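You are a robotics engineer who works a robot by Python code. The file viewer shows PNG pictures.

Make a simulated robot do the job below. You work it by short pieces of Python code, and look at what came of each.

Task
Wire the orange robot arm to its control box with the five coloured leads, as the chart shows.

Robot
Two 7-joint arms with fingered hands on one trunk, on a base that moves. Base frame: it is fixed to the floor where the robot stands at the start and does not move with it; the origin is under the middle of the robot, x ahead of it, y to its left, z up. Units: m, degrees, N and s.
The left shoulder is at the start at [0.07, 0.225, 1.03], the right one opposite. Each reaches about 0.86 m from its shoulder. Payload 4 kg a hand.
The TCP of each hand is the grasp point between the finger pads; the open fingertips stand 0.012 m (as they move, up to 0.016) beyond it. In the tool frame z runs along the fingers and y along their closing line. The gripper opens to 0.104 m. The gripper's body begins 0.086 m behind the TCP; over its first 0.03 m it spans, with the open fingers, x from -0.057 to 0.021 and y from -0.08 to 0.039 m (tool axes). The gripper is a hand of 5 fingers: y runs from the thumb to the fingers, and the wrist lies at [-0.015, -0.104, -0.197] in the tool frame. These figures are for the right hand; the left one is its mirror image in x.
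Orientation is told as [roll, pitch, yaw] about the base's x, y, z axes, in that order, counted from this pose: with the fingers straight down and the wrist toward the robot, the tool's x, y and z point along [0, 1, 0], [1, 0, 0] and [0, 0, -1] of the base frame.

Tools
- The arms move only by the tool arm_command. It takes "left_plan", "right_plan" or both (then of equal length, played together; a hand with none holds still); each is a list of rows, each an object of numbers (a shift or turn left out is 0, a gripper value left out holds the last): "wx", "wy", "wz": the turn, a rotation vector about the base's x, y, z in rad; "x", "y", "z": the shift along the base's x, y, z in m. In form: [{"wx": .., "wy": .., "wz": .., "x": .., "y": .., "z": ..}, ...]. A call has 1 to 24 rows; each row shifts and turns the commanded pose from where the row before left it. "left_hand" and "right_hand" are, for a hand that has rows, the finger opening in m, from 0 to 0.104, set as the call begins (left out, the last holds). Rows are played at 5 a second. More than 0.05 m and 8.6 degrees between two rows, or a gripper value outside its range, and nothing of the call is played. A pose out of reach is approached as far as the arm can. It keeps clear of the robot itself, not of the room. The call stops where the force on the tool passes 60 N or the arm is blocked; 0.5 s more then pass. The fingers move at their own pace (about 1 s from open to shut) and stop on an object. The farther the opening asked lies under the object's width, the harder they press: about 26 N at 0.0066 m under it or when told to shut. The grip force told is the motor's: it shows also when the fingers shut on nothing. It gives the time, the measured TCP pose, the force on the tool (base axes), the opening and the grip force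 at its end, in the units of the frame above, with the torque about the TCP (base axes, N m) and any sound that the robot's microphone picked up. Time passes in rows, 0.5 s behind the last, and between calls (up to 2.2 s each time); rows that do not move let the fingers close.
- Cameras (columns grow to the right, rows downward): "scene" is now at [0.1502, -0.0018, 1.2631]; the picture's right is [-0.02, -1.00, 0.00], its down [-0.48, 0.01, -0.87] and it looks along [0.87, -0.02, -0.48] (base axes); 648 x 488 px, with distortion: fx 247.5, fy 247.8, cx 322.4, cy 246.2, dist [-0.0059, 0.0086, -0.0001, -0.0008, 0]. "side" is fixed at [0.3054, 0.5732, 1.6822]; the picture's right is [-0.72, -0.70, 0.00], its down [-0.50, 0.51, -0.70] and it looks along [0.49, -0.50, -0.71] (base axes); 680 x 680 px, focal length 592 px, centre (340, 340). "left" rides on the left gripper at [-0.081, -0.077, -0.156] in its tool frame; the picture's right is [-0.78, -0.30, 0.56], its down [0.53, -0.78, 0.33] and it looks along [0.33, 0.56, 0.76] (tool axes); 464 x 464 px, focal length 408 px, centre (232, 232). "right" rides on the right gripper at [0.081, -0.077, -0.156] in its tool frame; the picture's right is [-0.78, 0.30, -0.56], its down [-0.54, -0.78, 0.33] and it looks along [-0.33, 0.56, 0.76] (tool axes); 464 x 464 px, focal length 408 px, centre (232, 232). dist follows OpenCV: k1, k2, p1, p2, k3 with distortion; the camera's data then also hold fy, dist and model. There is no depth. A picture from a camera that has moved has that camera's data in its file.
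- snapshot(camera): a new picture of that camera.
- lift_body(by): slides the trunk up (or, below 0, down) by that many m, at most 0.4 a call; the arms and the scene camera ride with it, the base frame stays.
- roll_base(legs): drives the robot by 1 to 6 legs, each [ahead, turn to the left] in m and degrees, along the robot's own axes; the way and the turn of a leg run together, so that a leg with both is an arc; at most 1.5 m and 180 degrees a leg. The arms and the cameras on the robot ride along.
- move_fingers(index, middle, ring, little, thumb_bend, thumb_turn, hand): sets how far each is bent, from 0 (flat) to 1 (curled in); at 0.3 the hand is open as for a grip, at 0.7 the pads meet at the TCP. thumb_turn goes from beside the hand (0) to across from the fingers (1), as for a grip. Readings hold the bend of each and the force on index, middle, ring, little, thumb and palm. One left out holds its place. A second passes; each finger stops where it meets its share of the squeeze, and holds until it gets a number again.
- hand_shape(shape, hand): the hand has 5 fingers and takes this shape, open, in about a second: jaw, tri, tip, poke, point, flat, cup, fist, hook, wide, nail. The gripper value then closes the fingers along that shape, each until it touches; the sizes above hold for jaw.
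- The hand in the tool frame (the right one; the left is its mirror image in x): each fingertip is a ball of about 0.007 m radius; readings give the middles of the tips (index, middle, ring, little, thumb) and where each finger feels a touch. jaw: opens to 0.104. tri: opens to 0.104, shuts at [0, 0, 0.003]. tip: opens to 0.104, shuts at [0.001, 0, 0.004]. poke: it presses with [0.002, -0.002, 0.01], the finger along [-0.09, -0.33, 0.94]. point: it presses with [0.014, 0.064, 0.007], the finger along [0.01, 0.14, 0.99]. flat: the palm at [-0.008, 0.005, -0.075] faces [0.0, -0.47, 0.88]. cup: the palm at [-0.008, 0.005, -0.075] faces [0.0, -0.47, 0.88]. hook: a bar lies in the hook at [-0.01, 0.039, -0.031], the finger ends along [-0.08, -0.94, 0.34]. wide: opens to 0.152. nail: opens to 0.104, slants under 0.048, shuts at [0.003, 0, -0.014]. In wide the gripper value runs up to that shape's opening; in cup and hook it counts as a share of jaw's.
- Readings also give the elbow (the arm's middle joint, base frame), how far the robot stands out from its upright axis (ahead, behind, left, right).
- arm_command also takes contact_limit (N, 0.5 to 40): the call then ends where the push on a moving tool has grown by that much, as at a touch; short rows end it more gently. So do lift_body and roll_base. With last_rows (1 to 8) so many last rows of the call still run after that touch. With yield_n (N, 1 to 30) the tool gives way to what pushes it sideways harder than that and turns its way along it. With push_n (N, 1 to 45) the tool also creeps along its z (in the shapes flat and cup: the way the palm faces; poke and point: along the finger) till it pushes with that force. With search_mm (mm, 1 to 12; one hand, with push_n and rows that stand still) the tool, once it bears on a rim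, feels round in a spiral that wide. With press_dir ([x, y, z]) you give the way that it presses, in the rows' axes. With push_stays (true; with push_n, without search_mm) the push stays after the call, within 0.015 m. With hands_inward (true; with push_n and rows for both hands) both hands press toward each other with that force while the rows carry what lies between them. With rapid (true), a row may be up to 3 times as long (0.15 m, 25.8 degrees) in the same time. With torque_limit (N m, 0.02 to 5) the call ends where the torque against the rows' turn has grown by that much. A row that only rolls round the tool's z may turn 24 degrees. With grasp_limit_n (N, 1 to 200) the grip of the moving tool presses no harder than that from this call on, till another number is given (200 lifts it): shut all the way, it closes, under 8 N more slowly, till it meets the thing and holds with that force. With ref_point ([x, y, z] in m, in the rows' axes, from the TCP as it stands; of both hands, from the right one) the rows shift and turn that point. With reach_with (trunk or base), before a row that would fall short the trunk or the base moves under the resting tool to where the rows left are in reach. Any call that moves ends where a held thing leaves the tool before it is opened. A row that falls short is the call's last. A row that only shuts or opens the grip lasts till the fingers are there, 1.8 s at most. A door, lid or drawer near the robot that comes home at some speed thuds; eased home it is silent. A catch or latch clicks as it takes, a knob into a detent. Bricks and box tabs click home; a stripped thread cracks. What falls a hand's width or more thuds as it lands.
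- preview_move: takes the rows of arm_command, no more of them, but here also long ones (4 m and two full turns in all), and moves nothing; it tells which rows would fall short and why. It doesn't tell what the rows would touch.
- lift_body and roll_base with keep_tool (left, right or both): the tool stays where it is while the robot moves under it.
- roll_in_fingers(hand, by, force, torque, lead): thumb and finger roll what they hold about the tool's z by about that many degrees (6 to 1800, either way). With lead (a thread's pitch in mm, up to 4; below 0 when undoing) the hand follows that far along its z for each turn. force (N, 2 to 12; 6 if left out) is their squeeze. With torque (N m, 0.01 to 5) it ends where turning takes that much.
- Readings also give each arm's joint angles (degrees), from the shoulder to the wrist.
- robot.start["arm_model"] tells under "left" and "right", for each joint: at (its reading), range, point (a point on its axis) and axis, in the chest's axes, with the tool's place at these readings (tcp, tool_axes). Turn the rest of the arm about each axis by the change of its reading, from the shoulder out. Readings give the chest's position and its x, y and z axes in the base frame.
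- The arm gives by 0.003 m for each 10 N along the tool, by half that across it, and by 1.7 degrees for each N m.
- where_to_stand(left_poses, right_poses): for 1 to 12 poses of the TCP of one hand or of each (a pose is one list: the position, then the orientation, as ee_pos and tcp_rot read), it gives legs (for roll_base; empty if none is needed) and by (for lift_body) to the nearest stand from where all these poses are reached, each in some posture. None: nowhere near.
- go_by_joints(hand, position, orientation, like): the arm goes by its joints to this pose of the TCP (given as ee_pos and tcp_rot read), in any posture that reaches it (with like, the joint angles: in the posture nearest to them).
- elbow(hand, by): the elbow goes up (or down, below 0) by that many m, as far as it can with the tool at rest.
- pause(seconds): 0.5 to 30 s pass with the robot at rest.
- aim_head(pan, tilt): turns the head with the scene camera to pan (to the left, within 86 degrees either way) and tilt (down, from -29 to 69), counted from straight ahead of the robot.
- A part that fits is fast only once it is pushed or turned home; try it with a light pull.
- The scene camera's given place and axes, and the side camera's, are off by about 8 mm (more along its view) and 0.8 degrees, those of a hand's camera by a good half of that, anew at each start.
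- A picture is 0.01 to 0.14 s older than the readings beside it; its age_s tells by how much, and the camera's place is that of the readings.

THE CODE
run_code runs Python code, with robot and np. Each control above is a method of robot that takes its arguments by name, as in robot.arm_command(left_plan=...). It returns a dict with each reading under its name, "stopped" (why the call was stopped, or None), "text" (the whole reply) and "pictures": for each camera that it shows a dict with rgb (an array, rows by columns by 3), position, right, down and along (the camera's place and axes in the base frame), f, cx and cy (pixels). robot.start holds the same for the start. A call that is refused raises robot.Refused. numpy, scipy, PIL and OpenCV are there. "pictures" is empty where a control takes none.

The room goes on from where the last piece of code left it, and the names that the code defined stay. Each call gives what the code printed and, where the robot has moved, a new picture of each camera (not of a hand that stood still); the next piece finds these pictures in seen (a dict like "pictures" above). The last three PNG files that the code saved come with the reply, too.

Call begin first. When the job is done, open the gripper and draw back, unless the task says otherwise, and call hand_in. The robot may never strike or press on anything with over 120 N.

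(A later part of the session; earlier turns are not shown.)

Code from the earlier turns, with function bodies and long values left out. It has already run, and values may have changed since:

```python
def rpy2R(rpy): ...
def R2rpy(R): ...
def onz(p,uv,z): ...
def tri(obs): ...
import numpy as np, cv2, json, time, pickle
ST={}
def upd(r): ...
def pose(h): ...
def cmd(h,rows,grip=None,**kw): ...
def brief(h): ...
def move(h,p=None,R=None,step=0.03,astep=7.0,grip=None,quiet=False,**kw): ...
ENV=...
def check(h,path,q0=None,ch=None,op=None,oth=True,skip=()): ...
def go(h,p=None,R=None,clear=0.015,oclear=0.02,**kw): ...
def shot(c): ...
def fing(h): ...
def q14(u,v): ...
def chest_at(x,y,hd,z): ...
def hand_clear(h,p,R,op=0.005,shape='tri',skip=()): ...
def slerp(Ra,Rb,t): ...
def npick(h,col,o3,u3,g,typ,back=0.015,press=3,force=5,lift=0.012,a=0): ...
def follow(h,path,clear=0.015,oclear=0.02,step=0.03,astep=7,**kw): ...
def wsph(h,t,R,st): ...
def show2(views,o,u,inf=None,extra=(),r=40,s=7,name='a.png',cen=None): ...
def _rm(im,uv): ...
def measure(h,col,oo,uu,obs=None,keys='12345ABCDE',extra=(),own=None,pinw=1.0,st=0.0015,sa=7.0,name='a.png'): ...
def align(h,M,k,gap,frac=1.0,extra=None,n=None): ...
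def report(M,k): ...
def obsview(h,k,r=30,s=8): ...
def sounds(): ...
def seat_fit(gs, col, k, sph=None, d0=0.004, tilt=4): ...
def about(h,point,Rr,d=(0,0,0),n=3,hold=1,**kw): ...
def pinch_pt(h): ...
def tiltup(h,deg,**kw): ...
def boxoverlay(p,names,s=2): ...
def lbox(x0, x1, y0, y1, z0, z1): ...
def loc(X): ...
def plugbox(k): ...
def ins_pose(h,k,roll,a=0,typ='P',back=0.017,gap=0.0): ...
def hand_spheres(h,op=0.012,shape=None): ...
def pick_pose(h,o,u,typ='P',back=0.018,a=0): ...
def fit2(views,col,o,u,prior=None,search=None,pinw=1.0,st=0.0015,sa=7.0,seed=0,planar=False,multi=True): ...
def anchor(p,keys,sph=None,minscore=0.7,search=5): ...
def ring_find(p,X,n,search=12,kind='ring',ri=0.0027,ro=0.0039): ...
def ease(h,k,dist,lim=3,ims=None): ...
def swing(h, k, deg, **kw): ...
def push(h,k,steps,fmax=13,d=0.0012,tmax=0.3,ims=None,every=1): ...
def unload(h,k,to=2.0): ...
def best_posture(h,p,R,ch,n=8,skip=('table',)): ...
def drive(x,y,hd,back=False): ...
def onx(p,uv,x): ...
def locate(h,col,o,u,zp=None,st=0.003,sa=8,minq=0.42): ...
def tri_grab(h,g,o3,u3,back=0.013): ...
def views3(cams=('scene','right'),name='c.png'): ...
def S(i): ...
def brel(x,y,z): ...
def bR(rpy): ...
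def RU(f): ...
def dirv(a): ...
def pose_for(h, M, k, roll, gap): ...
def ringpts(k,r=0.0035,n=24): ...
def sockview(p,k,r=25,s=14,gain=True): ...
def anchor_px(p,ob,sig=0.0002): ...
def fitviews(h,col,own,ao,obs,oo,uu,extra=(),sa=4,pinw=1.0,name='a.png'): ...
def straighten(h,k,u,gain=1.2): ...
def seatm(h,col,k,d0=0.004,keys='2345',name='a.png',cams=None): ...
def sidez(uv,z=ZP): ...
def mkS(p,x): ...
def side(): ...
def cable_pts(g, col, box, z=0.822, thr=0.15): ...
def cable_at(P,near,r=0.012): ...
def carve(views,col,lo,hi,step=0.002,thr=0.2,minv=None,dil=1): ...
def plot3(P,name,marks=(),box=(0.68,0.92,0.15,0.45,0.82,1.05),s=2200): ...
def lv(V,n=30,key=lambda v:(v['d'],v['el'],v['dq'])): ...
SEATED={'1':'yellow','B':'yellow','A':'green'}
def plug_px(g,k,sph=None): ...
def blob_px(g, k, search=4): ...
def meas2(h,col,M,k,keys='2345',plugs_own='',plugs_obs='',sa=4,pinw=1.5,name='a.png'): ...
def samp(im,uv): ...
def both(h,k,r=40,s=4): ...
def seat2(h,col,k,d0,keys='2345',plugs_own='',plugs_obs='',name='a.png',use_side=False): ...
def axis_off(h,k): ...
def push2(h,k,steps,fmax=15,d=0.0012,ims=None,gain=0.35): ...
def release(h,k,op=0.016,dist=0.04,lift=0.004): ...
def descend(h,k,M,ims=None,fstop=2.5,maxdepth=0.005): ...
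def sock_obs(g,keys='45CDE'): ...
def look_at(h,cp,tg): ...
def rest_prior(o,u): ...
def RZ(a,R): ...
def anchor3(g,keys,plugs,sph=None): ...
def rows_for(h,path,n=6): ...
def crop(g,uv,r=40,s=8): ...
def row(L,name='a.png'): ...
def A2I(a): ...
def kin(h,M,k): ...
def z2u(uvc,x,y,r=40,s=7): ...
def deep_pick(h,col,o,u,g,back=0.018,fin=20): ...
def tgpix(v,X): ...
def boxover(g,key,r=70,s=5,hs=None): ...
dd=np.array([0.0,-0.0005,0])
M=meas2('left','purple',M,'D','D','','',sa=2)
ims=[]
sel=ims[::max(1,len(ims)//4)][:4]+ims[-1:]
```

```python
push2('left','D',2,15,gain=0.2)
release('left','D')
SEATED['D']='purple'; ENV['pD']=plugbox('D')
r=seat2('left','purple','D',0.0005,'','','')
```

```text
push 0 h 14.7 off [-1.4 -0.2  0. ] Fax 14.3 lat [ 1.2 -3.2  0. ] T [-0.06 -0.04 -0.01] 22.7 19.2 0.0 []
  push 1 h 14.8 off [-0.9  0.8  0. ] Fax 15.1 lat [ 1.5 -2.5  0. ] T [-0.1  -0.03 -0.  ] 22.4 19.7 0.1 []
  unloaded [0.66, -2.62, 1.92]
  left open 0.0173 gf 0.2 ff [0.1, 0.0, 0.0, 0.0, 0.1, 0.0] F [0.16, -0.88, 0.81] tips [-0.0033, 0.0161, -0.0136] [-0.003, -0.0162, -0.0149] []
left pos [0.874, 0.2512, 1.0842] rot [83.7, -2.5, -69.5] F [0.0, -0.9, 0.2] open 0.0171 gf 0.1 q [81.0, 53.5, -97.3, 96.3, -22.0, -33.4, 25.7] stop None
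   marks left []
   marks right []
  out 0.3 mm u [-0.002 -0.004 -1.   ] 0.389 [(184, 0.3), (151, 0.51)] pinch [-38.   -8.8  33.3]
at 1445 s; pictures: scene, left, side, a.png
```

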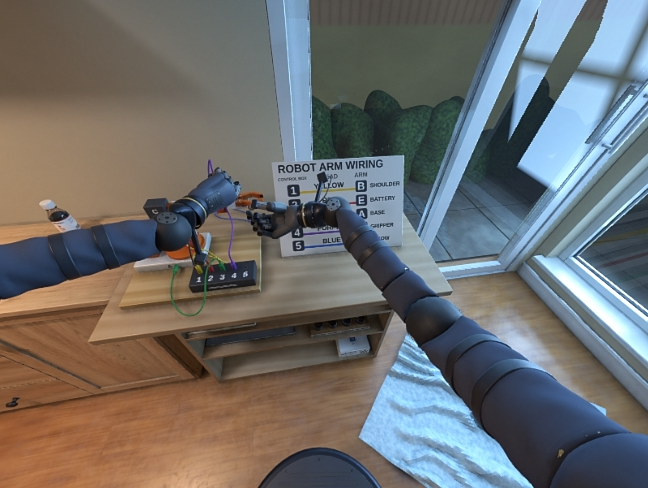

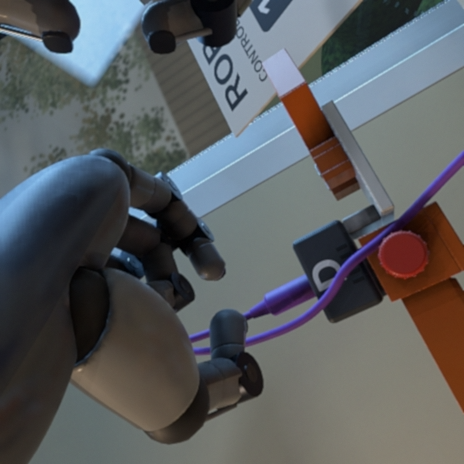

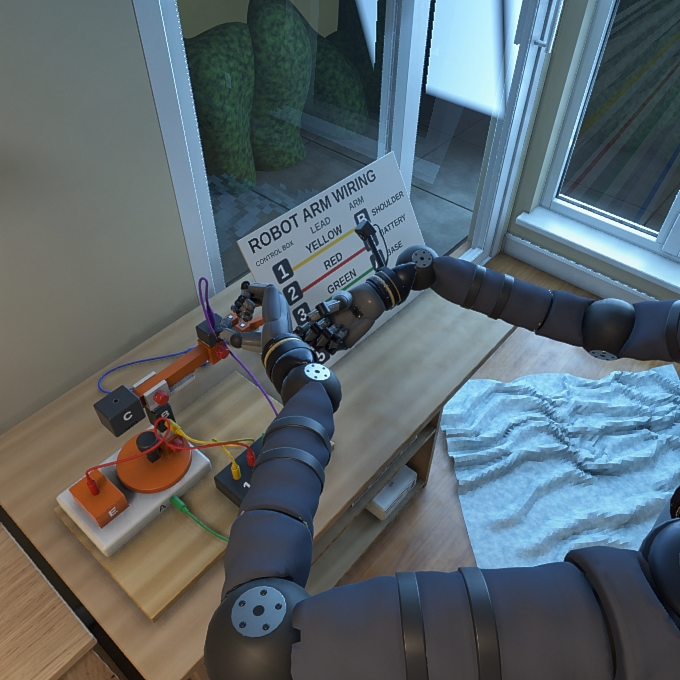

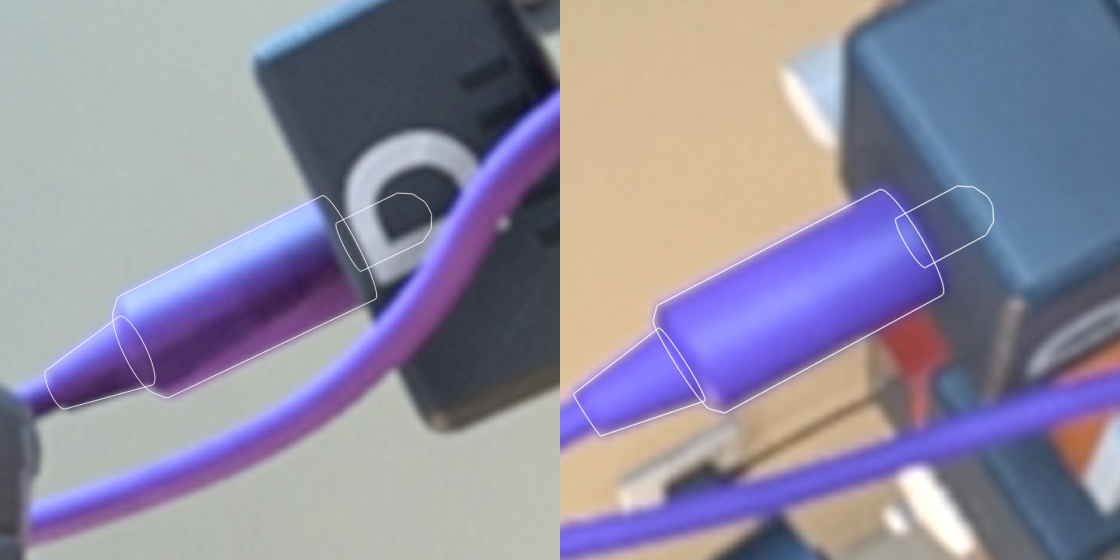

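```python
ENV['ploop']=(np.array([0.872,0.256,1.13]),np.array([0.015,0.02,0.04]),np.eye(3))
p,R=pose('right')
path=[(p+np.array([-0.01,-0.08,-0.01]),R),(np.array([0.70,-0.10,1.06]),slerp(R,rpy2R([0,-20,30]),0.5)),(brel(0.52,-0.3,1.15),bR([0,-20,15]))]
c=check('right',path); print(c)
if c['ik']<0.003 and c['env']>0.02 and c['other']>0.015:
    follow('right',path,oclear=0.015,step=0.02)
    p,R=pose('left')
    path=[(p+np.array([-0.07,-0.01,0.04]),R),(np.array([0.70,0.30,1.17]),slerp(R,bR([0,-20,-15]),0.5)),(brel(0.52,0.3,1.18),bR([0,-20,-15]))]
    c=check('left',path); print(c)
    if c['ik']<0.003 and c['env']>0.01: follow('left',path,clear=0.01)
```

```text
{'ik': np.float64(0.0001), 'env': 0.0544, 'what': 'grip:4', 'other': 0.07, 'q': array([ 45.,  78., -26., 125.,  67., -61.,  31.])}
right pos [0.6115, -0.3038, 1.1502] rot [0.4, -19.9, 9.9] F [-0.5, -0.3, 0.6] open 0.019 gf 0.1 q [44.0, 77.7, -23.9, 125.4, 67.9, -61.1, 30.4] stop None
{'ik': np.float64(0.0001), 'env': 0.0445, 'what': 'ploop:12', 'other': 0.326, 'q': array([107.,  81., -87., 124.,  73., -55.,  35.])}
left pos [0.6656, 0.2924, 1.1804] rot [0.1, -20.3, -20.1] F [0.1, 0.1, -0.8] open 0.017 gf 0.1 q [100.6, 81.4, -81.3, 124.5, 71.9, -55.2, 35.5] stop None
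at 1456 s; pictures: scene, right, left, side
```

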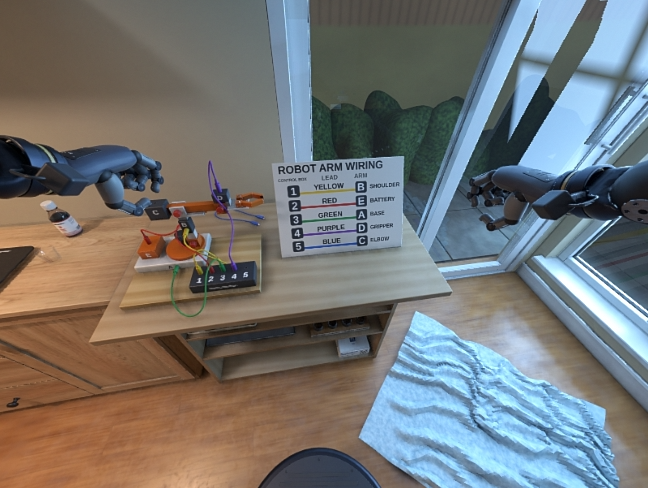

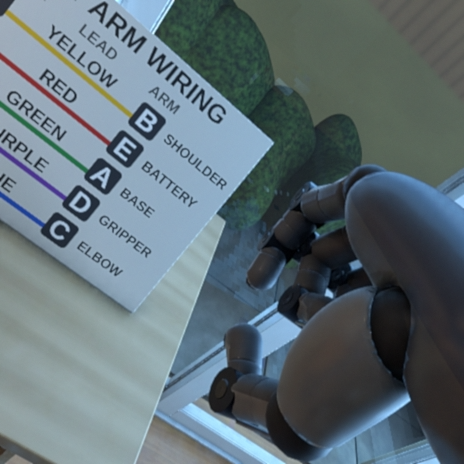

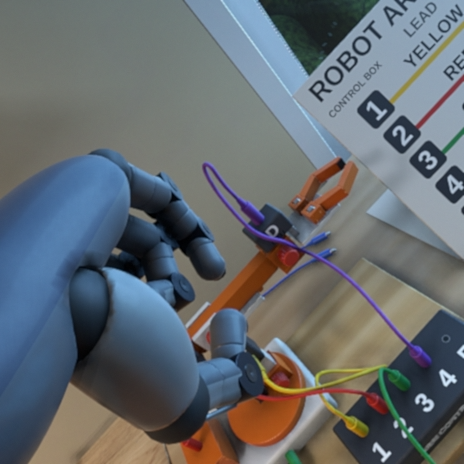

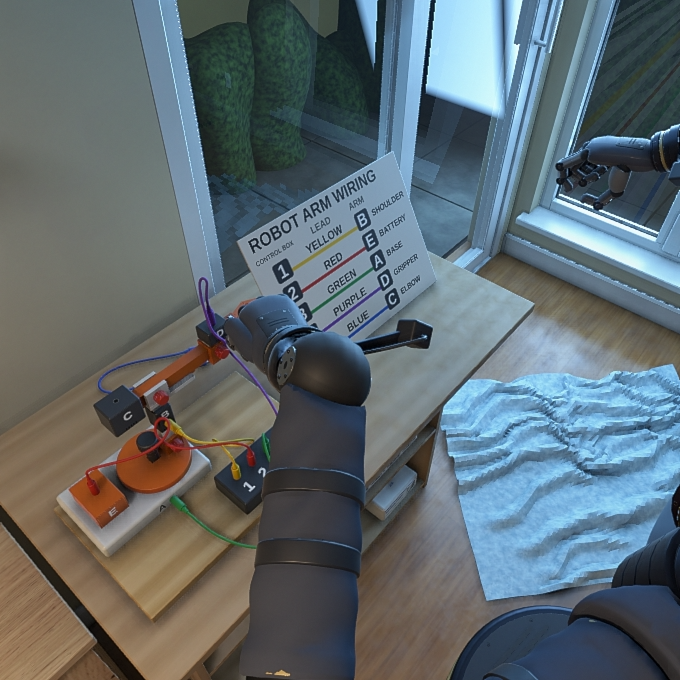

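```python
def rel_pose(h,st):
    x0,y0,h0=ST['robot x, y, heading']; z0=ST['chest position'][2]
    p,R=pose(h); A=rpy2R([0,0,0]); 
    c,s=np.cos(np.radians(st[2]-h0)),np.sin(np.radians(st[2]-h0)); Z=np.array([[c,-s,0],[s,c,0],[0,0,1]])
    return Z@(p-np.array([x0,y0,z0]))+np.array([st[0],st[1],st[3]]),Z@R
st=(0.38,0.42,-10,1.28)
for h in ('left','right'):
    pp,R_=rel_pose(h,st); print(h,pp,check(h,[(pp,R_)],ch=chest_at(*st),oth=False) if False else hand_clear(h,pp,R_,0.02,'nail'))
for yaw in (-40,-55,-70):
    uu_=np.array([np.sin(np.radians(yaw)),-np.cos(np.radians(yaw)),0])
    p,R=pick_pose('left',np.array([1.075,0.375,0.826]),uu_,'P',0.0,0)
    print(yaw,hand_clear('left',p,R,0.015,'nail',skip=('table',)))
    for st in ((0.38,0.42,-10,1.28),(0.36,0.42,-10,1.25),(0.34,0.42,-10,1.22),(0.38,0.36,-5,1.25)):
        print('   ',st,best_posture('left',p,R,chest_at(*st),n=5)[:2])
print(ENV['shelf'],ENV['bracket'] if 'bracket' in ENV else '')
```

```text
left [0.9432 0.6255 1.2303] (0.0734, 'wbracket:64')
right [0.8376 0.0341 1.1999] (0.1661, 'chart:8')
-40 (0.03, 'shelf:12')
    (0.38, 0.42, -10, 1.28) [(0.031, 'C:5', 36, [69, 13, -105, 43, 85, -25, 7]), (0.03, 'C:5', 6, [80, 6, -141, 43, 131, -12, -6])]
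    (0.36, 0.42, -10, 1.25) [(0.026, 'C:5', 35, [71, 12, -101, 40, 88, -29, 1]), (0.025, 'C:5', 8, [82, 6, -139, 40, 137, -16, -12])]
    (0.34, 0.42, -10, 1.22) [(0.02, 'C:5', 33, [72, 10, -97, 36, 91, -33, -6]), (0.018, 'C:5', 11, [83, 5, -136, 36, 138, -22, -16])]
    (0.38, 0.36, -5, 1.25) [(0.025, 'C:5', 38, [72, 15, -103, 48, 88, -28, 0]), (0.026, 'C:5', 8, [84, 8, -139, 48, 136, -14, -16])]
-55 (0.0296, 'wall:46')
    (0.38, 0.42, -10, 1.28) [(0.043, 'C:4', 30, [67, 10, -100, 32, 113, -31, -37]), (0.043, 'C:4', 7, [76, 4, -140, 32, -11, 23, 123])]
    (0.36, 0.42, -10, 1.25) [(0.034, 'C:4', 25, [69, 8, -95, 27, 111, -36, -40]), (0.033, 'C:4', 10, [77, 4, -137, 27, -16, 29, 126])]
    (0.34, 0.42, -10, 1.22) [(0.019, 'C:4', 15, [71, 3, -91, 17, 114, -41, -46]), (0.018, 'C:4', 13, [77, 1, -134, 17, -18, 37, 126])]
    (0.38, 0.36, -5, 1.25) [(0.036, 'C:4', 35, [69, 13, -97, 37, 111, -35, -39]), (0.037, 'C:4', 16, [79, 8, -131, 37, -25, 27, 126])]
-70 (0.0292, 'wall:64')
    (0.38, 0.42, -10, 1.28) []
    (0.36, 0.42, -10, 1.25) []
    (0.34, 0.42, -10, 1.22) []
    (0.38, 0.36, -5, 1.25) [(0.015, 'C:3', 6, [68, 0, -88, 8, 123, -53, -76]), (0.015, 'C:3', 6, [71, -2, -137, 8, -5, 51, 100])]
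(array([0.9396, 0.0993, 0.395 ]), array([0.225, 0.415, 0.395]), array([[ 0.9982, -0.0602,  0.    ],
       [ 0.0602,  0.9982,  0.    ],
       [ 0.    ,  0.    ,  1.    ]])) (array([0.8677, 0.3709, 1.0165]), array([0.017 , 0.0185, 0.0185]), array([[ 0.9982, -0.0602,  0.    ],
       [ 0.0602,  0.9982,  0.    ],
       [ 0.    ,  0.    ,  1.    ]]))
at 1456 s; pictures: none, as the robot has not moved
```

```python
go('left',brel(0.5,0.18,1.19),bR([0,-20,-15]))
r=robot.lift_body(by=0.057); upd(r); print(ST['chest position'],r['stopped'])
drive(0.12,0.42,-4)
print(ST['robot x, y, heading'])
```

```text
left pos [0.6361, 0.1736, 1.189] rot [-0.1, -20.0, -19.9] F [-0.3, -0.6, -0.2] open 0.017 gf 0.0 q [103.6, 63.3, -79.3, 131.8, 62.5, -70.3, 59.6] stop None
   err mm 1.2 deg 0.2
[0.1242, 0.0425, 1.2803] None
base [0.1198, 0.4224, -3.4] None [0.559, 0.27, 0.577, 0.621]
[0.1198, 0.4224, -3.4]
at 1469 s; pictures: scene, right, left, side
```

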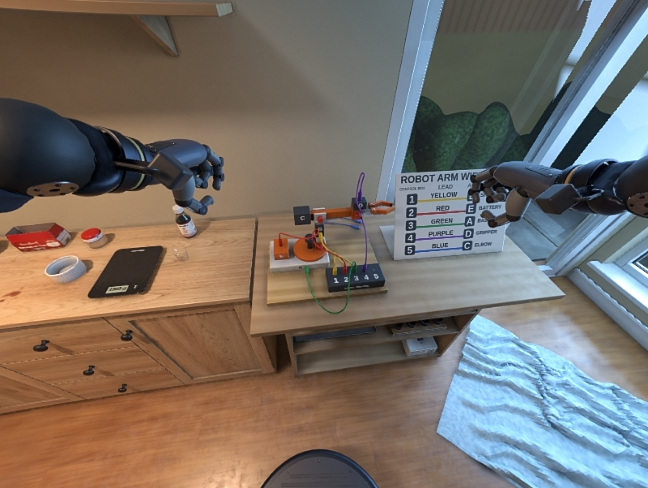

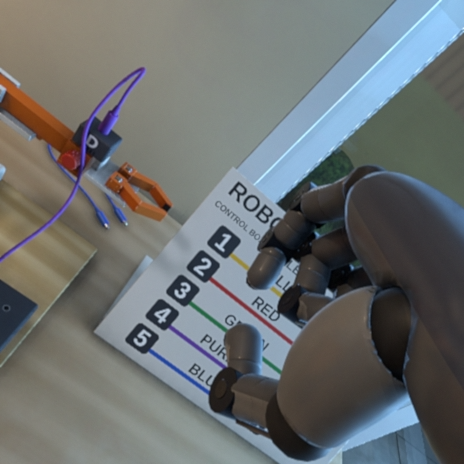

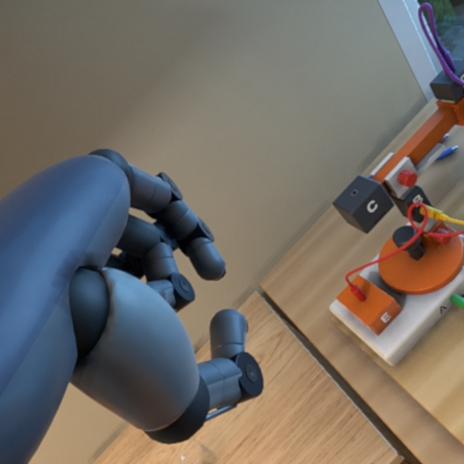

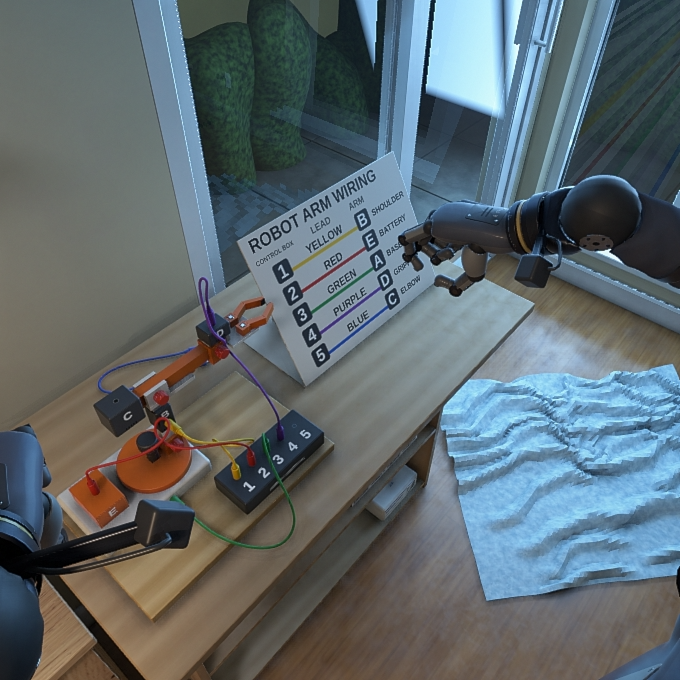

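```python
r=robot.roll_base(legs=[[0.25,-3]]); upd(r); print(ST['robot x, y, heading'],r['stopped'],ST['stands out'])
brief('left');brief('right')
ch=chest_at(*ST['robot x, y, heading'],ST['chest position'][2])
gs=side()
P=cable_pts(gs,'blue',(0.98,1.16,0.15,0.42)); print(len(P))
for uv in [(98,388),(101,380),(110,371),(130,363),(160,357),(190,350),(104,391),(112,392)]: print(uv,np.round(onz(gs,uv,0.822),4))
```

```text
[0.3721, 0.4011, -6.6] None [0.559, 0.27, 0.577, 0.621]
left pos [0.8865, 0.5155, 1.2467] rot [-0.2, -19.9, -21.8] F [0.2, -0.5, 0.0] open 0.017 gf 0.1 q [104.0, 63.5, -79.9, 131.7, 62.6, -69.9, 59.5] stop None
right pos [0.8463, 0.0378, 1.2061] rot [0.5, -20.0, 8.1] F [0.4, 0.6, 0.3] open 0.019 gf 0.0 q [44.3, 77.2, -23.8, 125.2, 68.1, -61.8, 30.3] stop None
350
(98, 388) [1.1099 0.3794 0.822 ]
(101, 380) [1.1236 0.3652 0.822 ]
(110, 371) [1.1316 0.3414 0.822 ]
(130, 363) [1.1224 0.3032 0.822 ]
(160, 357) [1.0943 0.2532 0.822 ]
(190, 350) [1.068  0.2006 0.822 ]
(104, 391) [1.0955 0.3753 0.822 ]
(112, 392) [1.0828 0.3661 0.822 ]
at 1472 s; pictures: scene, right, left, side
```

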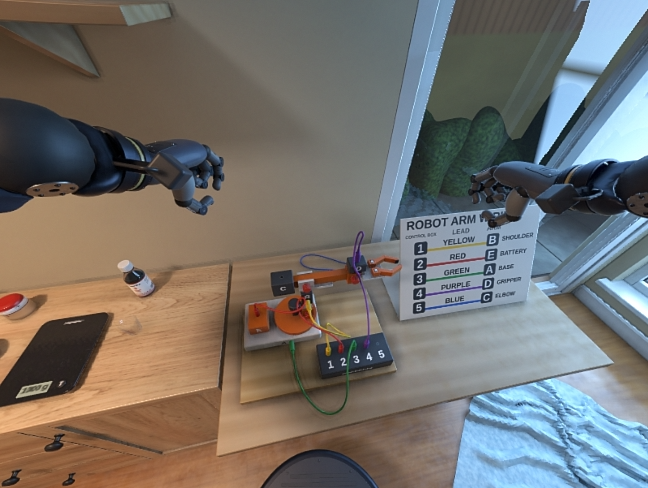

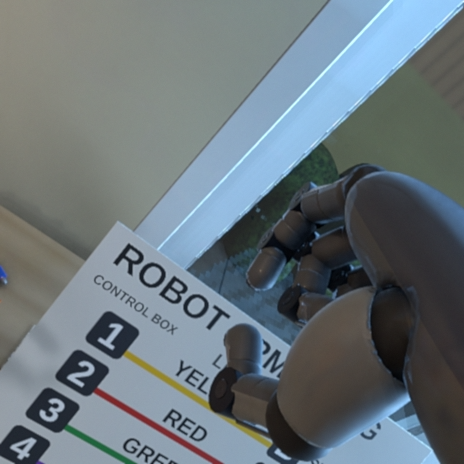

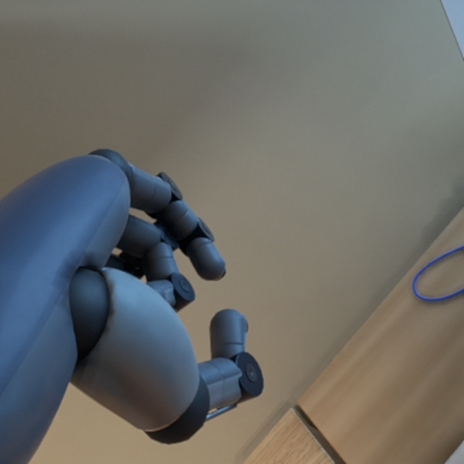

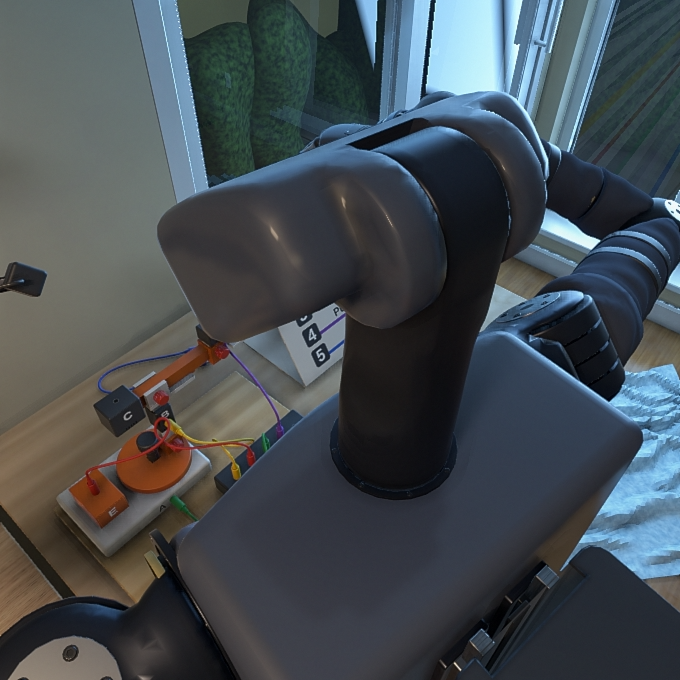

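```python
Rb_=rpy2R([0,0,-45])
path=[(np.array([1.0,0.48,1.12]),rpy2R([0,-10,-35])),(np.array([1.06,0.39,1.0]),Rb_),(np.array([1.07,0.37,0.90]),Rb_)]
c=check('left',path,skip=('table','shelf')); print(c)
if c['ik']<0.003 and c['env']>0.025:
    follow('left',path,grip=0.015,step=0.02)
    print(ST['left_elbow'])
```

```text
{'ik': np.float64(0.0002), 'env': 0.0388, 'what': 'wall:46', 'other': 0.321, 'q': array([ 73.,  15., -93.,  51.,  83., -37.,  -1.])}
left pos [1.0706, 0.371, 0.8999] rot [0.0, 0.0, -45.1] F [0.9, -0.2, -0.5] open 0.0161 gf 0.1 q [71.8, 15.4, -90.3, 51.0, 80.8, -38.1, -2.2] stop None
[0.7799, 0.6483, 1.1776]
at 1477 s; pictures: scene, left, side
```

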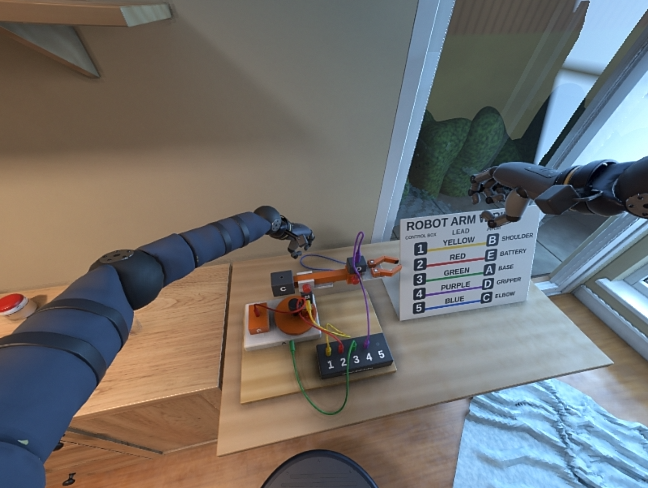

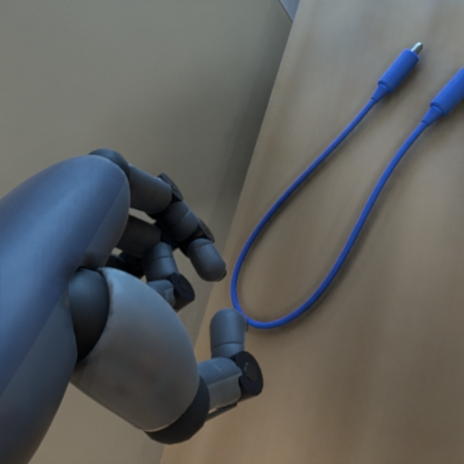

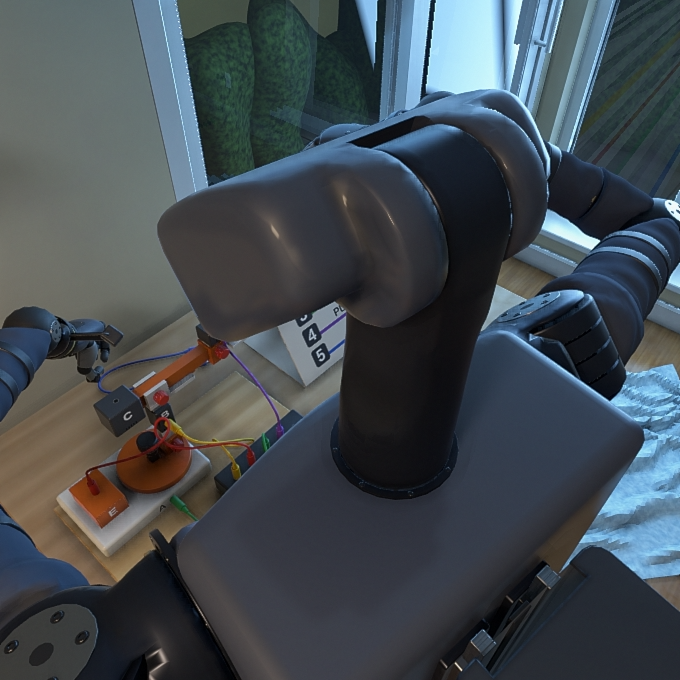

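```python
g=shot('left')
P=cable_pts(g,'blue',(0.98,1.16,0.2,0.42)); print(len(P))
ch=chest_at(*ST['robot x, y, heading'],ST['chest position'][2])
for near in ([1.09,0.372],[1.082,0.364],[1.075,0.353],[1.068,0.335],[1.064,0.32]):
    c,u=cable_at(P,np.array(near),r=0.008)
    if u[1]>0: u=-u
    p,R=pick_pose('left',np.array([c[0],c[1],0.826]),u,'P',0.0,0)
    cc=check('left',[(p+np.array([0,0,0.04]),R),(p,R)],skip=('table','shelf'))
    print(np.round(c,4),np.round(R2rpy(R)[2]),cc)
for uv in [(210,290),(250,170),(163,445),(420,45),(376,100),(424,125)]: print(uv,np.round(onz(g,uv,0.821),4))
```

```text
7515
[1.0896 0.373  0.822 ] -58.0 {'ik': np.float64(0.0204), 'env': 0.0167, 'what': 'C:80', 'other': 0.323, 'q': array([ 64.,  -2., -76.,  10., 105., -40., -59.])}
[1.0804 0.3654 0.822 ] -44.0 {'ik': np.float64(0.0001), 'env': 0.0071, 'what': 'C:80', 'other': 0.326, 'q': array([ 63.,   1., -83.,  22.,  91., -33., -27.])}
[1.0722 0.3543 0.822 ] -31.0 {'ik': np.float64(0.0001), 'env': -0.0051, 'what': 'C:81', 'other': 0.326, 'q': array([ 66.,   5., -96.,  35.,  70., -29.,  18.])}
[1.064  0.3362 0.822 ] -18.0 {'ik': np.float64(0.0), 'env': -0.0248, 'what': 'C:81', 'other': 0.296, 'q': array([  67.,    2., -101.,   39.,   53.,  -35.,   49.])}
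[1.06   0.3214 0.822 ] -13.0 {'ik': np.float64(0.0002), 'env': -0.0327, 'what': 'C:81', 'other': 0.279, 'q': array([  66.,   -1., -100.,   37.,   49.,  -39.,   57.])}
(210, 290) [1.1499 0.3668 0.821 ]
(250, 170) [1.1526 0.2702 0.821 ]
(163, 445) [1.143  0.4756 0.821 ]
(420, 45) [1.0521 0.1712 0.821 ]
(376, 100) [1.0701 0.2117 0.821 ]
(424, 125) [1.0352 0.2303 0.821 ]
at 1477 s; pictures: none, as the robot has not moved
```

```python
c,u=cable_at(P,np.array([1.077,0.361]),r=0.008); print(c,u)
uu_=np.array([np.sin(np.radians(-42)),-np.cos(np.radians(-42)),0])
p,R=pick_pose('left',np.array([c[0],c[1],0.826]),uu_,'P',0.0,0)
out=[]
for y in (0.40,0.46,0.52):
  for hd in (-7,-17,-27):
    for z in (1.22,1.28,1.34):
        chx=chest_at(0.375,y,hd,z)
        cc=check('left',[(p+np.array([0,0,0.08]),R),(p+np.array([0,0,0.04]),R),(p,R)],ch=chx,oth=False,skip=('table','shelf','wall'))
        if cc['ik']<0.002: out.append((round(cc['env'],3),cc['what'],y,hd,z,cc['q'].tolist()))
for o_ in sorted(out,reverse=True)[:12]: print(o_)
print(hand_clear('left',p,R,0.015,'nail',skip=('table','shelf')))
```

```text
[1.0768 0.3613 0.822 ] [0.6211 0.7837 0.    ]
(0.038, 'C:81', 0.52, -17, 1.22, [71.0, 11.0, -95.0, 44.0, 72.0, -35.0, 17.0])
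(0.037, 'bracket:75', 0.46, -17, 1.22, [71.0, 22.0, -95.0, 56.0, 70.0, -35.0, 19.0])
(0.033, 'C:81', 0.46, -17, 1.28, [65.0, 16.0, -95.0, 44.0, 74.0, -28.0, 11.0])
(0.032, 'C:81', 0.4, -17, 1.28, [65.0, 26.0, -94.0, 53.0, 74.0, -28.0, 10.0])
(0.026, 'C:81', 0.52, -17, 1.28, [65.0, 3.0, -91.0, 27.0, 79.0, -29.0, 2.0])
(0.025, 'ploop:75', 0.52, -27, 1.34, [59.0, 16.0, -94.0, 33.0, 75.0, -22.0, 12.0])
(0.025, 'fore:75', 0.52, -27, 1.28, [66.0, 24.0, -96.0, 51.0, 64.0, -29.0, 28.0])
(0.025, 'C:81', 0.4, -7, 1.22, [70.0, 13.0, -92.0, 47.0, 79.0, -35.0, 2.0])
(0.023, 'C:81', 0.46, -7, 1.22, [70.0, 2.0, -91.0, 34.0, 80.0, -36.0, -0.0])
(0.023, 'C:81', 0.4, -17, 1.34, [58.0, 18.0, -90.0, 37.0, 84.0, -23.0, -8.0])
(0.018, 'C:80', 0.4, -17, 1.22, [70.0, 31.0, -94.0, 63.0, 70.0, -34.0, 16.0])
(0.015, 'C:80', 0.46, -17, 1.34, [58.0, 5.0, -86.0, 20.0, 88.0, -24.0, -17.0])
(0.0306, 'wall:46')
at 1477 s; pictures: none, as the robot has not moved
```

```python
r=robot.roll_base(legs=[[0.0,-10]],keep_tool='left'); upd(r); print(ST['robot x, y, heading'],r['stopped'])
r=robot.lift_body(by=-0.02,keep_tool='left'); upd(r); print(ST['chest position'],r['stopped'])
brief('left'); print(ST['left_elbow'])
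print(check('left',[(p+np.array([0,0,0.04]),R),(p,R)],skip=('table','shelf','wall')))
```

```text
[0.3707, 0.4031, -16.6] None
[0.3701, 0.4012, 1.2597] None
left pos [1.0705, 0.3711, 0.8997] rot [0.1, 0.0, -45.1] F [-0.2, 0.4, 0.1] open 0.0161 gf 0.0 q [75.4, 34.5, -94.7, 69.4, 75.0, -37.3, 12.7] stop None
[0.8116, 0.6837, 1.1863]
{'ik': np.float64(0.0002), 'env': 0.0322, 'what': 'C:81', 'other': 0.326, 'q': array([ 67.,  26., -95.,  54.,  75., -29.,  11.])}
at 1481 s; pictures: scene, right, side
```

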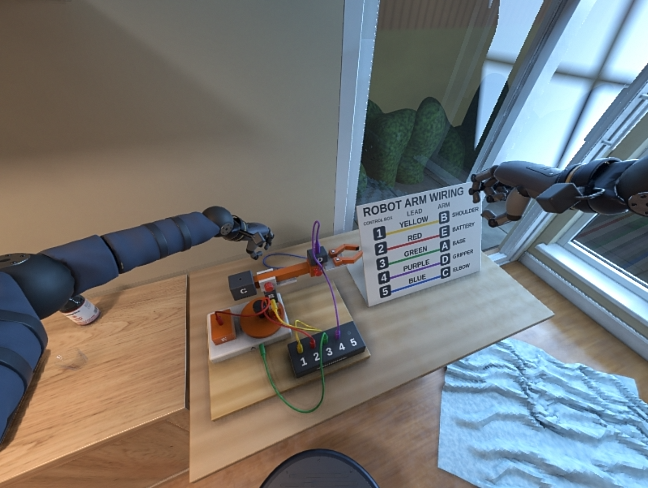

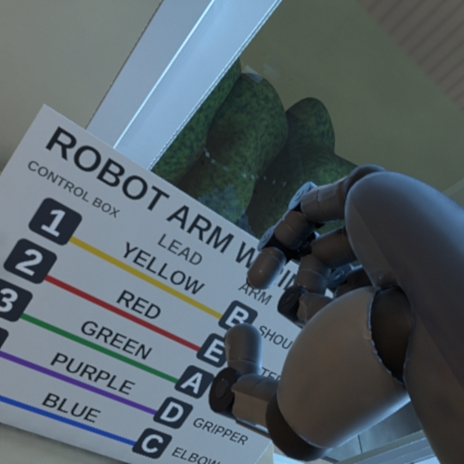

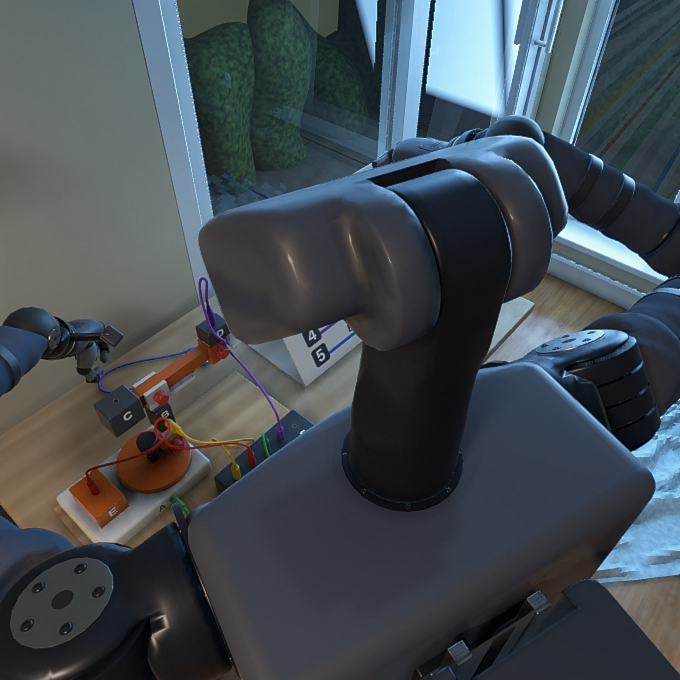

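```python
move('left',p+np.array([0,0,0.04]),R,step=0.012)
g=shot('left')
P=cable_pts(g,'blue',(1.04,1.11,0.32,0.40)); print(len(P))
c,u=cable_at(P,np.array([1.077,0.361]),r=0.008); print(c,u)
print(check('left',[(p,R)],skip=('table','shelf')))
```

```text
left pos [1.0801, 0.3623, 0.8541] rot [0.1, 0.3, -42.1] F [0.0, 0.0, 0.0] open 0.0161 gf 0.0 q [70.9, 29.4, -94.4, 60.9, 73.0, -33.7, 13.8] stop None
   err mm 1.3 deg 0.3
2792
[1.0771 0.3612 0.822 ] [0.6133 0.7898 0.    ]
{'ik': np.float64(0.0002), 'env': 0.0308, 'what': 'wall:46', 'other': 0.326, 'q': array([ 67.,  26., -95.,  55.,  74., -29.,  11.])}
at 1482 s; pictures: scene, left, side
```

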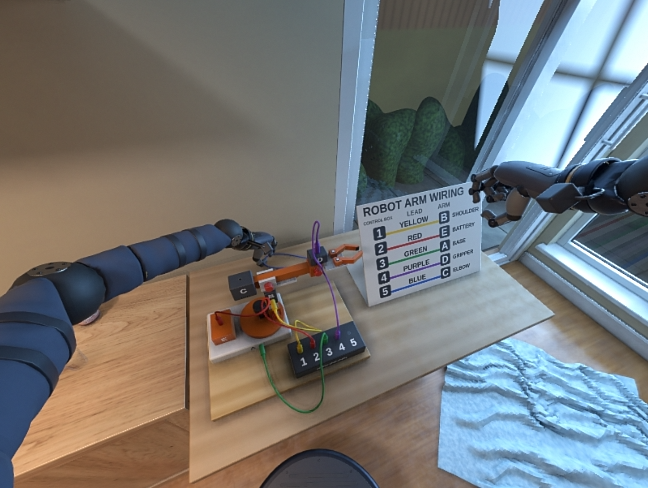

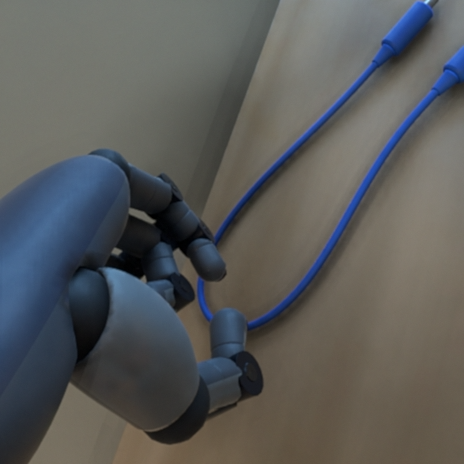

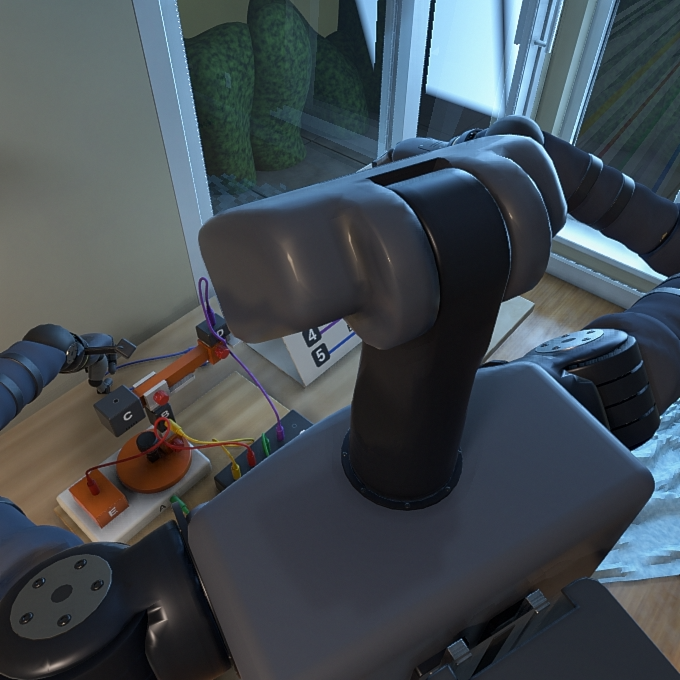

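```python
npick('left','blue',np.array([c[0],c[1],0.826]),uu_,g,'P',back=0,lift=0.02)
```

```text
left pos [1.079, 0.362, 0.8136] rot [-0.3, -0.6, -41.6] F [1.1, -0.3, 1.0] open 0.0159 gf 0.1 q [66.4, 26.6, -93.6, 55.0, 72.8, -29.2, 11.4] stop stopped in row 11 (left hand): the force on the tool changed by as much as was asked; the commanded pose now lies on the row's line, as far along as the tool got
  left open 0.0147 gf 0.0 ff [3.9, 0.1, 0.0, 0.1, 0.0, 0.0] F [0.48, -0.06, 2.88] tips [-0.0023, 0.015, -0.0139] [-0.0017, -0.0149, -0.0148] ['left_touch: [[-0.0069, 0.0105, -0.0076], -, -, -, -]']
  left open 0.0 gf 4.9 ff [2.2, 0.1, 0.0, 0.1, 0.4, 0.0] F [0.23, -0.47, 3.19] tips [-0.0039, 0.0057, -0.0126] [-0.0031, -0.0095, -0.0139] ['left_touch: [[-0.0074, 0.0069, -0.0059], -, -, -, [0.0009, -0.0037, -0.0058]]']
left pos [1.0768, 0.3624, 0.8337] rot [-0.2, -0.6, -41.6] F [0.2, -0.1, -0.6] open 0.0 gf 4.9 q [68.0, 28.4, -93.2, 58.7, 71.2, -31.4, 13.8] stop None
  left open 0.0 gf 4.9 ff [0.0, 0.0, 0.0, 0.0, 0.0, 0.1] F [0.23, -0.47, 3.19] tips [-0.0039, 0.0057, -0.0126] [-0.0031, -0.0095, -0.0139] []
at 1490 s; pictures: scene, left, side
```

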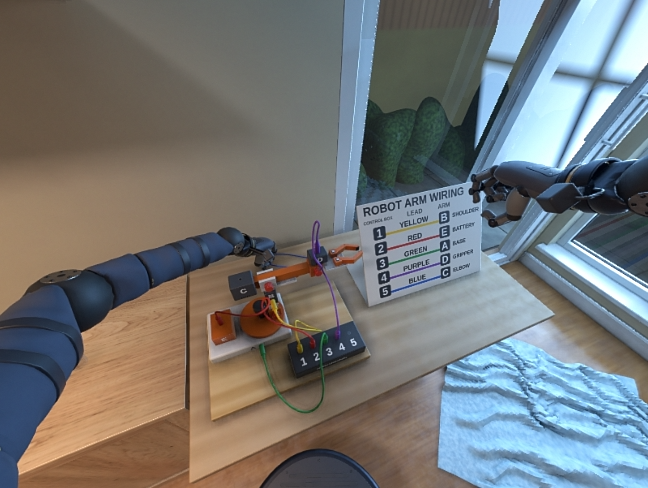

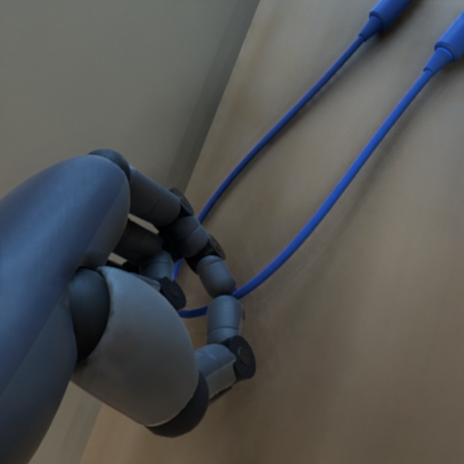

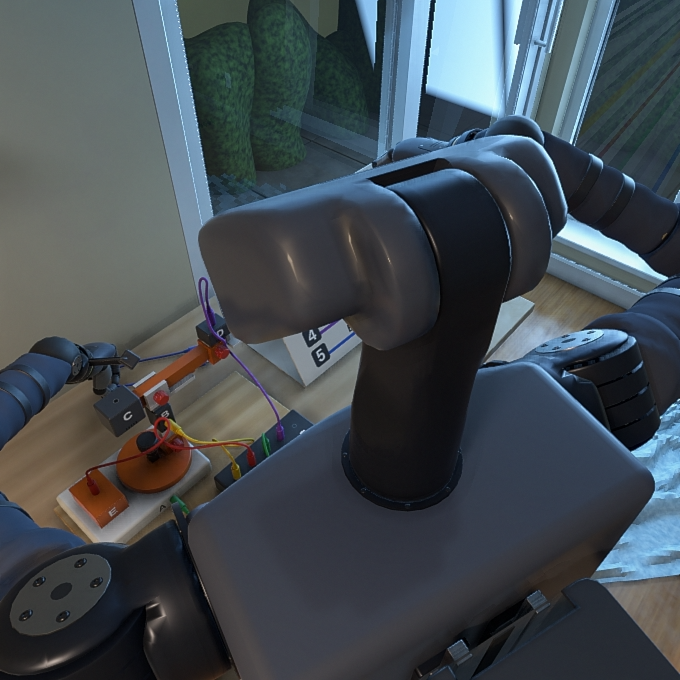

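```python
p,R=pose('left')
path=[(np.array([1.072,0.365,0.92]),R),(np.array([1.055,0.365,1.02]),R),(np.array([1.04,0.38,1.11]),R)]
c=check('left',path,skip=('table','shelf')); print(c)
if c['ik']<0.003 and c['env']>0.02:
    for pp,R_ in path: move('left',pp,R_,step=0.007,astep=3,quiet=True)
brief('left');fing('left')
```

```text
{'ik': np.float64(0.0001), 'env': 0.0352, 'what': 'wall:46', 'other': 0.326, 'q': array([ 93.,  43., -87.,  88.,  78., -60.,  23.])}
left pos [1.0404, 0.3806, 1.1097] rot [-0.2, -0.6, -41.5] F [-0.4, -0.3, 0.2] open 0.0 gf 5.4 q [93.1, 43.0, -86.5, 87.6, 78.3, -60.5, 23.0] stop None
  left open 0.0 gf 5.4 ff [0.0, 0.0, 0.0, 0.0, 0.1, 0.0] F [0.23, -0.47, 3.19] tips [-0.0039, 0.0057, -0.0126] [-0.0031, -0.0095, -0.0139] []
at 1503 s; pictures: scene, left, side
```

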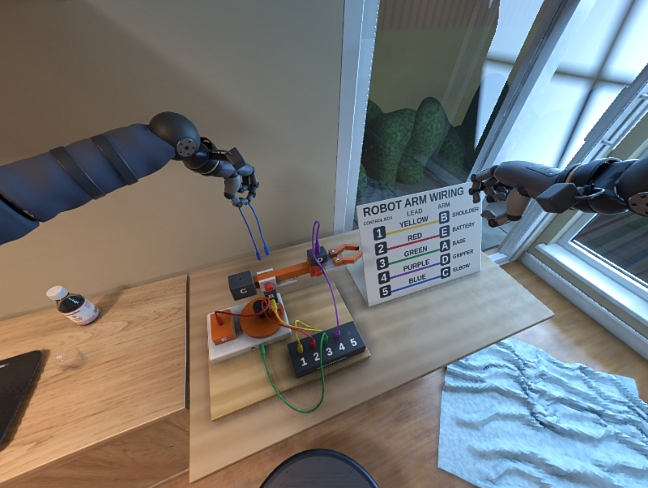

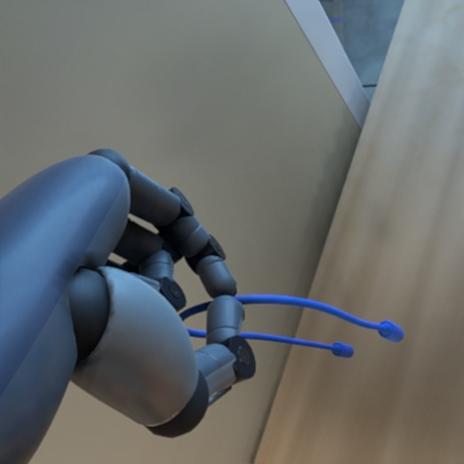

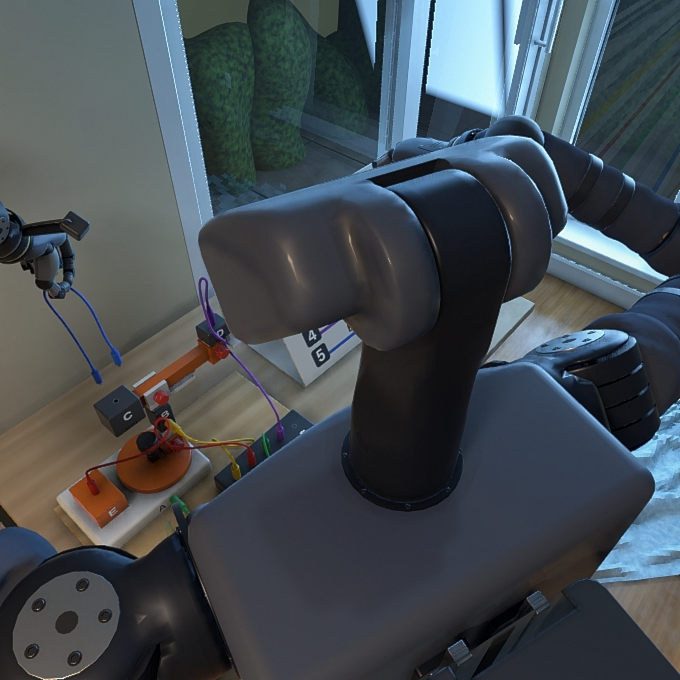

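```python
gs=side(); gc=shot('scene')
print(tri([(gs,(99,384)),(gc,(259,261))]),tri([(gs,(119,365)),(gc,(268.5,256))]))
p,R=pose('left')
for pit in (0,-15,-30):
    Rn=rpy2R([0,pit,-42])
    path=[(np.array([1.03,0.365,1.22]),slerp(R,Rn,0.6)),(np.array([1.0,0.35,1.345]),Rn)]
    print(pit,check('left',path,skip=('table','shelf')))
```

```text
(array([1.0124, 0.3985, 0.9304]), [[0.4, 0.5], [-0.1, -0.4]]) (array([0.9744, 0.3686, 0.9826]), [[0.7, 0.9], [-0.1, -0.6]])
0 {'ik': np.float64(0.0001), 'env': -0.013, 'what': 'wshelf:80', 'other': 0.326, 'q': array([115.,  30., -79.,  72.,  92., -84.,  19.])}
-15 {'ik': np.float64(0.0), 'env': -0.0078, 'what': 'wshelf:81', 'other': 0.326, 'q': array([112.,  40., -77.,  88.,  84., -71.,  27.])}
-30 {'ik': np.float64(0.0), 'env': 0.0068, 'what': 'wshelf:82', 'other': 0.326, 'q': array([107.,  48., -75., 102.,  71., -57.,  37.])}
at 1503 s; pictures: none, as the robot has not moved
```

```python
for pit,yaw in ((-35,-30),(-45,-30),(-45,-20),(-35,-15),(-55,-30)):
    Rn=rpy2R([0,pit,yaw])
    path=[(np.array([1.03,0.36,1.19]),slerp(R,Rn,0.7)),(np.array([1.0,0.345,1.335]),Rn)]
    print(pit,yaw,check('left',path,skip=('table','shelf')))
```

```text
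-35 -30 {'ik': np.float64(0.0), 'env': 0.0517, 'what': 'wshelf:82', 'other': 0.312, 'q': array([107.,  46., -78., 109.,  51., -64.,  58.])}
-45 -30 {'ik': np.float64(0.0002), 'env': 0.0713, 'what': 'wshelf:82', 'other': 0.305, 'q': array([101.,  49., -76., 115.,  36., -61.,  66.])}
-45 -20 {'ik': np.float64(0.0003), 'env': 0.084, 'what': 'wall:49', 'other': 0.276, 'q': array([104.,  44., -79., 116.,  31., -75.,  73.])}
-35 -15 {'ik': np.float64(0.0002), 'env': 0.0697, 'what': 'wshelf:80', 'other': 0.276, 'q': array([110.,  39., -81., 109.,  43., -81.,  72.])}
-55 -30 {'ik': np.float64(0.0002), 'env': 0.0843, 'what': 'wall:49', 'other': 0.299, 'q': array([ 93.,  51., -73., 120.,  19., -58.,  73.])}
at 1503 s; pictures: none, as the robot has not moved
```

```python
Rn=rpy2R([0,-40,-28])
path=[(np.array([1.03,0.36,1.19]),slerp(R,Rn,0.7)),(np.array([1.0,0.35,1.335]),Rn)]
c=check('left',path,skip=('table','shelf')); print(c)
if c['ik']<0.003 and c['env']>0.04:
    for pp,R_ in path: move('left',pp,R_,step=0.008,astep=2.5,quiet=True)
brief('left');fing('left'); print(ST['left_elbow'])
```

```text
{'ik': np.float64(0.0), 'env': 0.0652, 'what': 'wshelf:82', 'other': 0.307, 'q': array([105.,  48., -78., 113.,  43., -65.,  64.])}
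left pos [1.0006, 0.3484, 1.3359] rot [-0.1, -40.4, -28.0] F [-0.1, 0.6, -0.8] open 0.0 gf 5.3 q [102.4, 47.6, -75.3, 113.5, 41.6, -65.3, 63.2] stop None
  left open 0.0 gf 5.3 ff [0.1, 0.0, 0.0, 0.0, 0.0, 0.0] F [0.23, -0.47, 3.19] tips [-0.0039, 0.0057, -0.0126] [-0.0031, -0.0095, -0.0139] []
[0.7892, 0.749, 1.3175]
at 1510 s; pictures: scene, left, side
```

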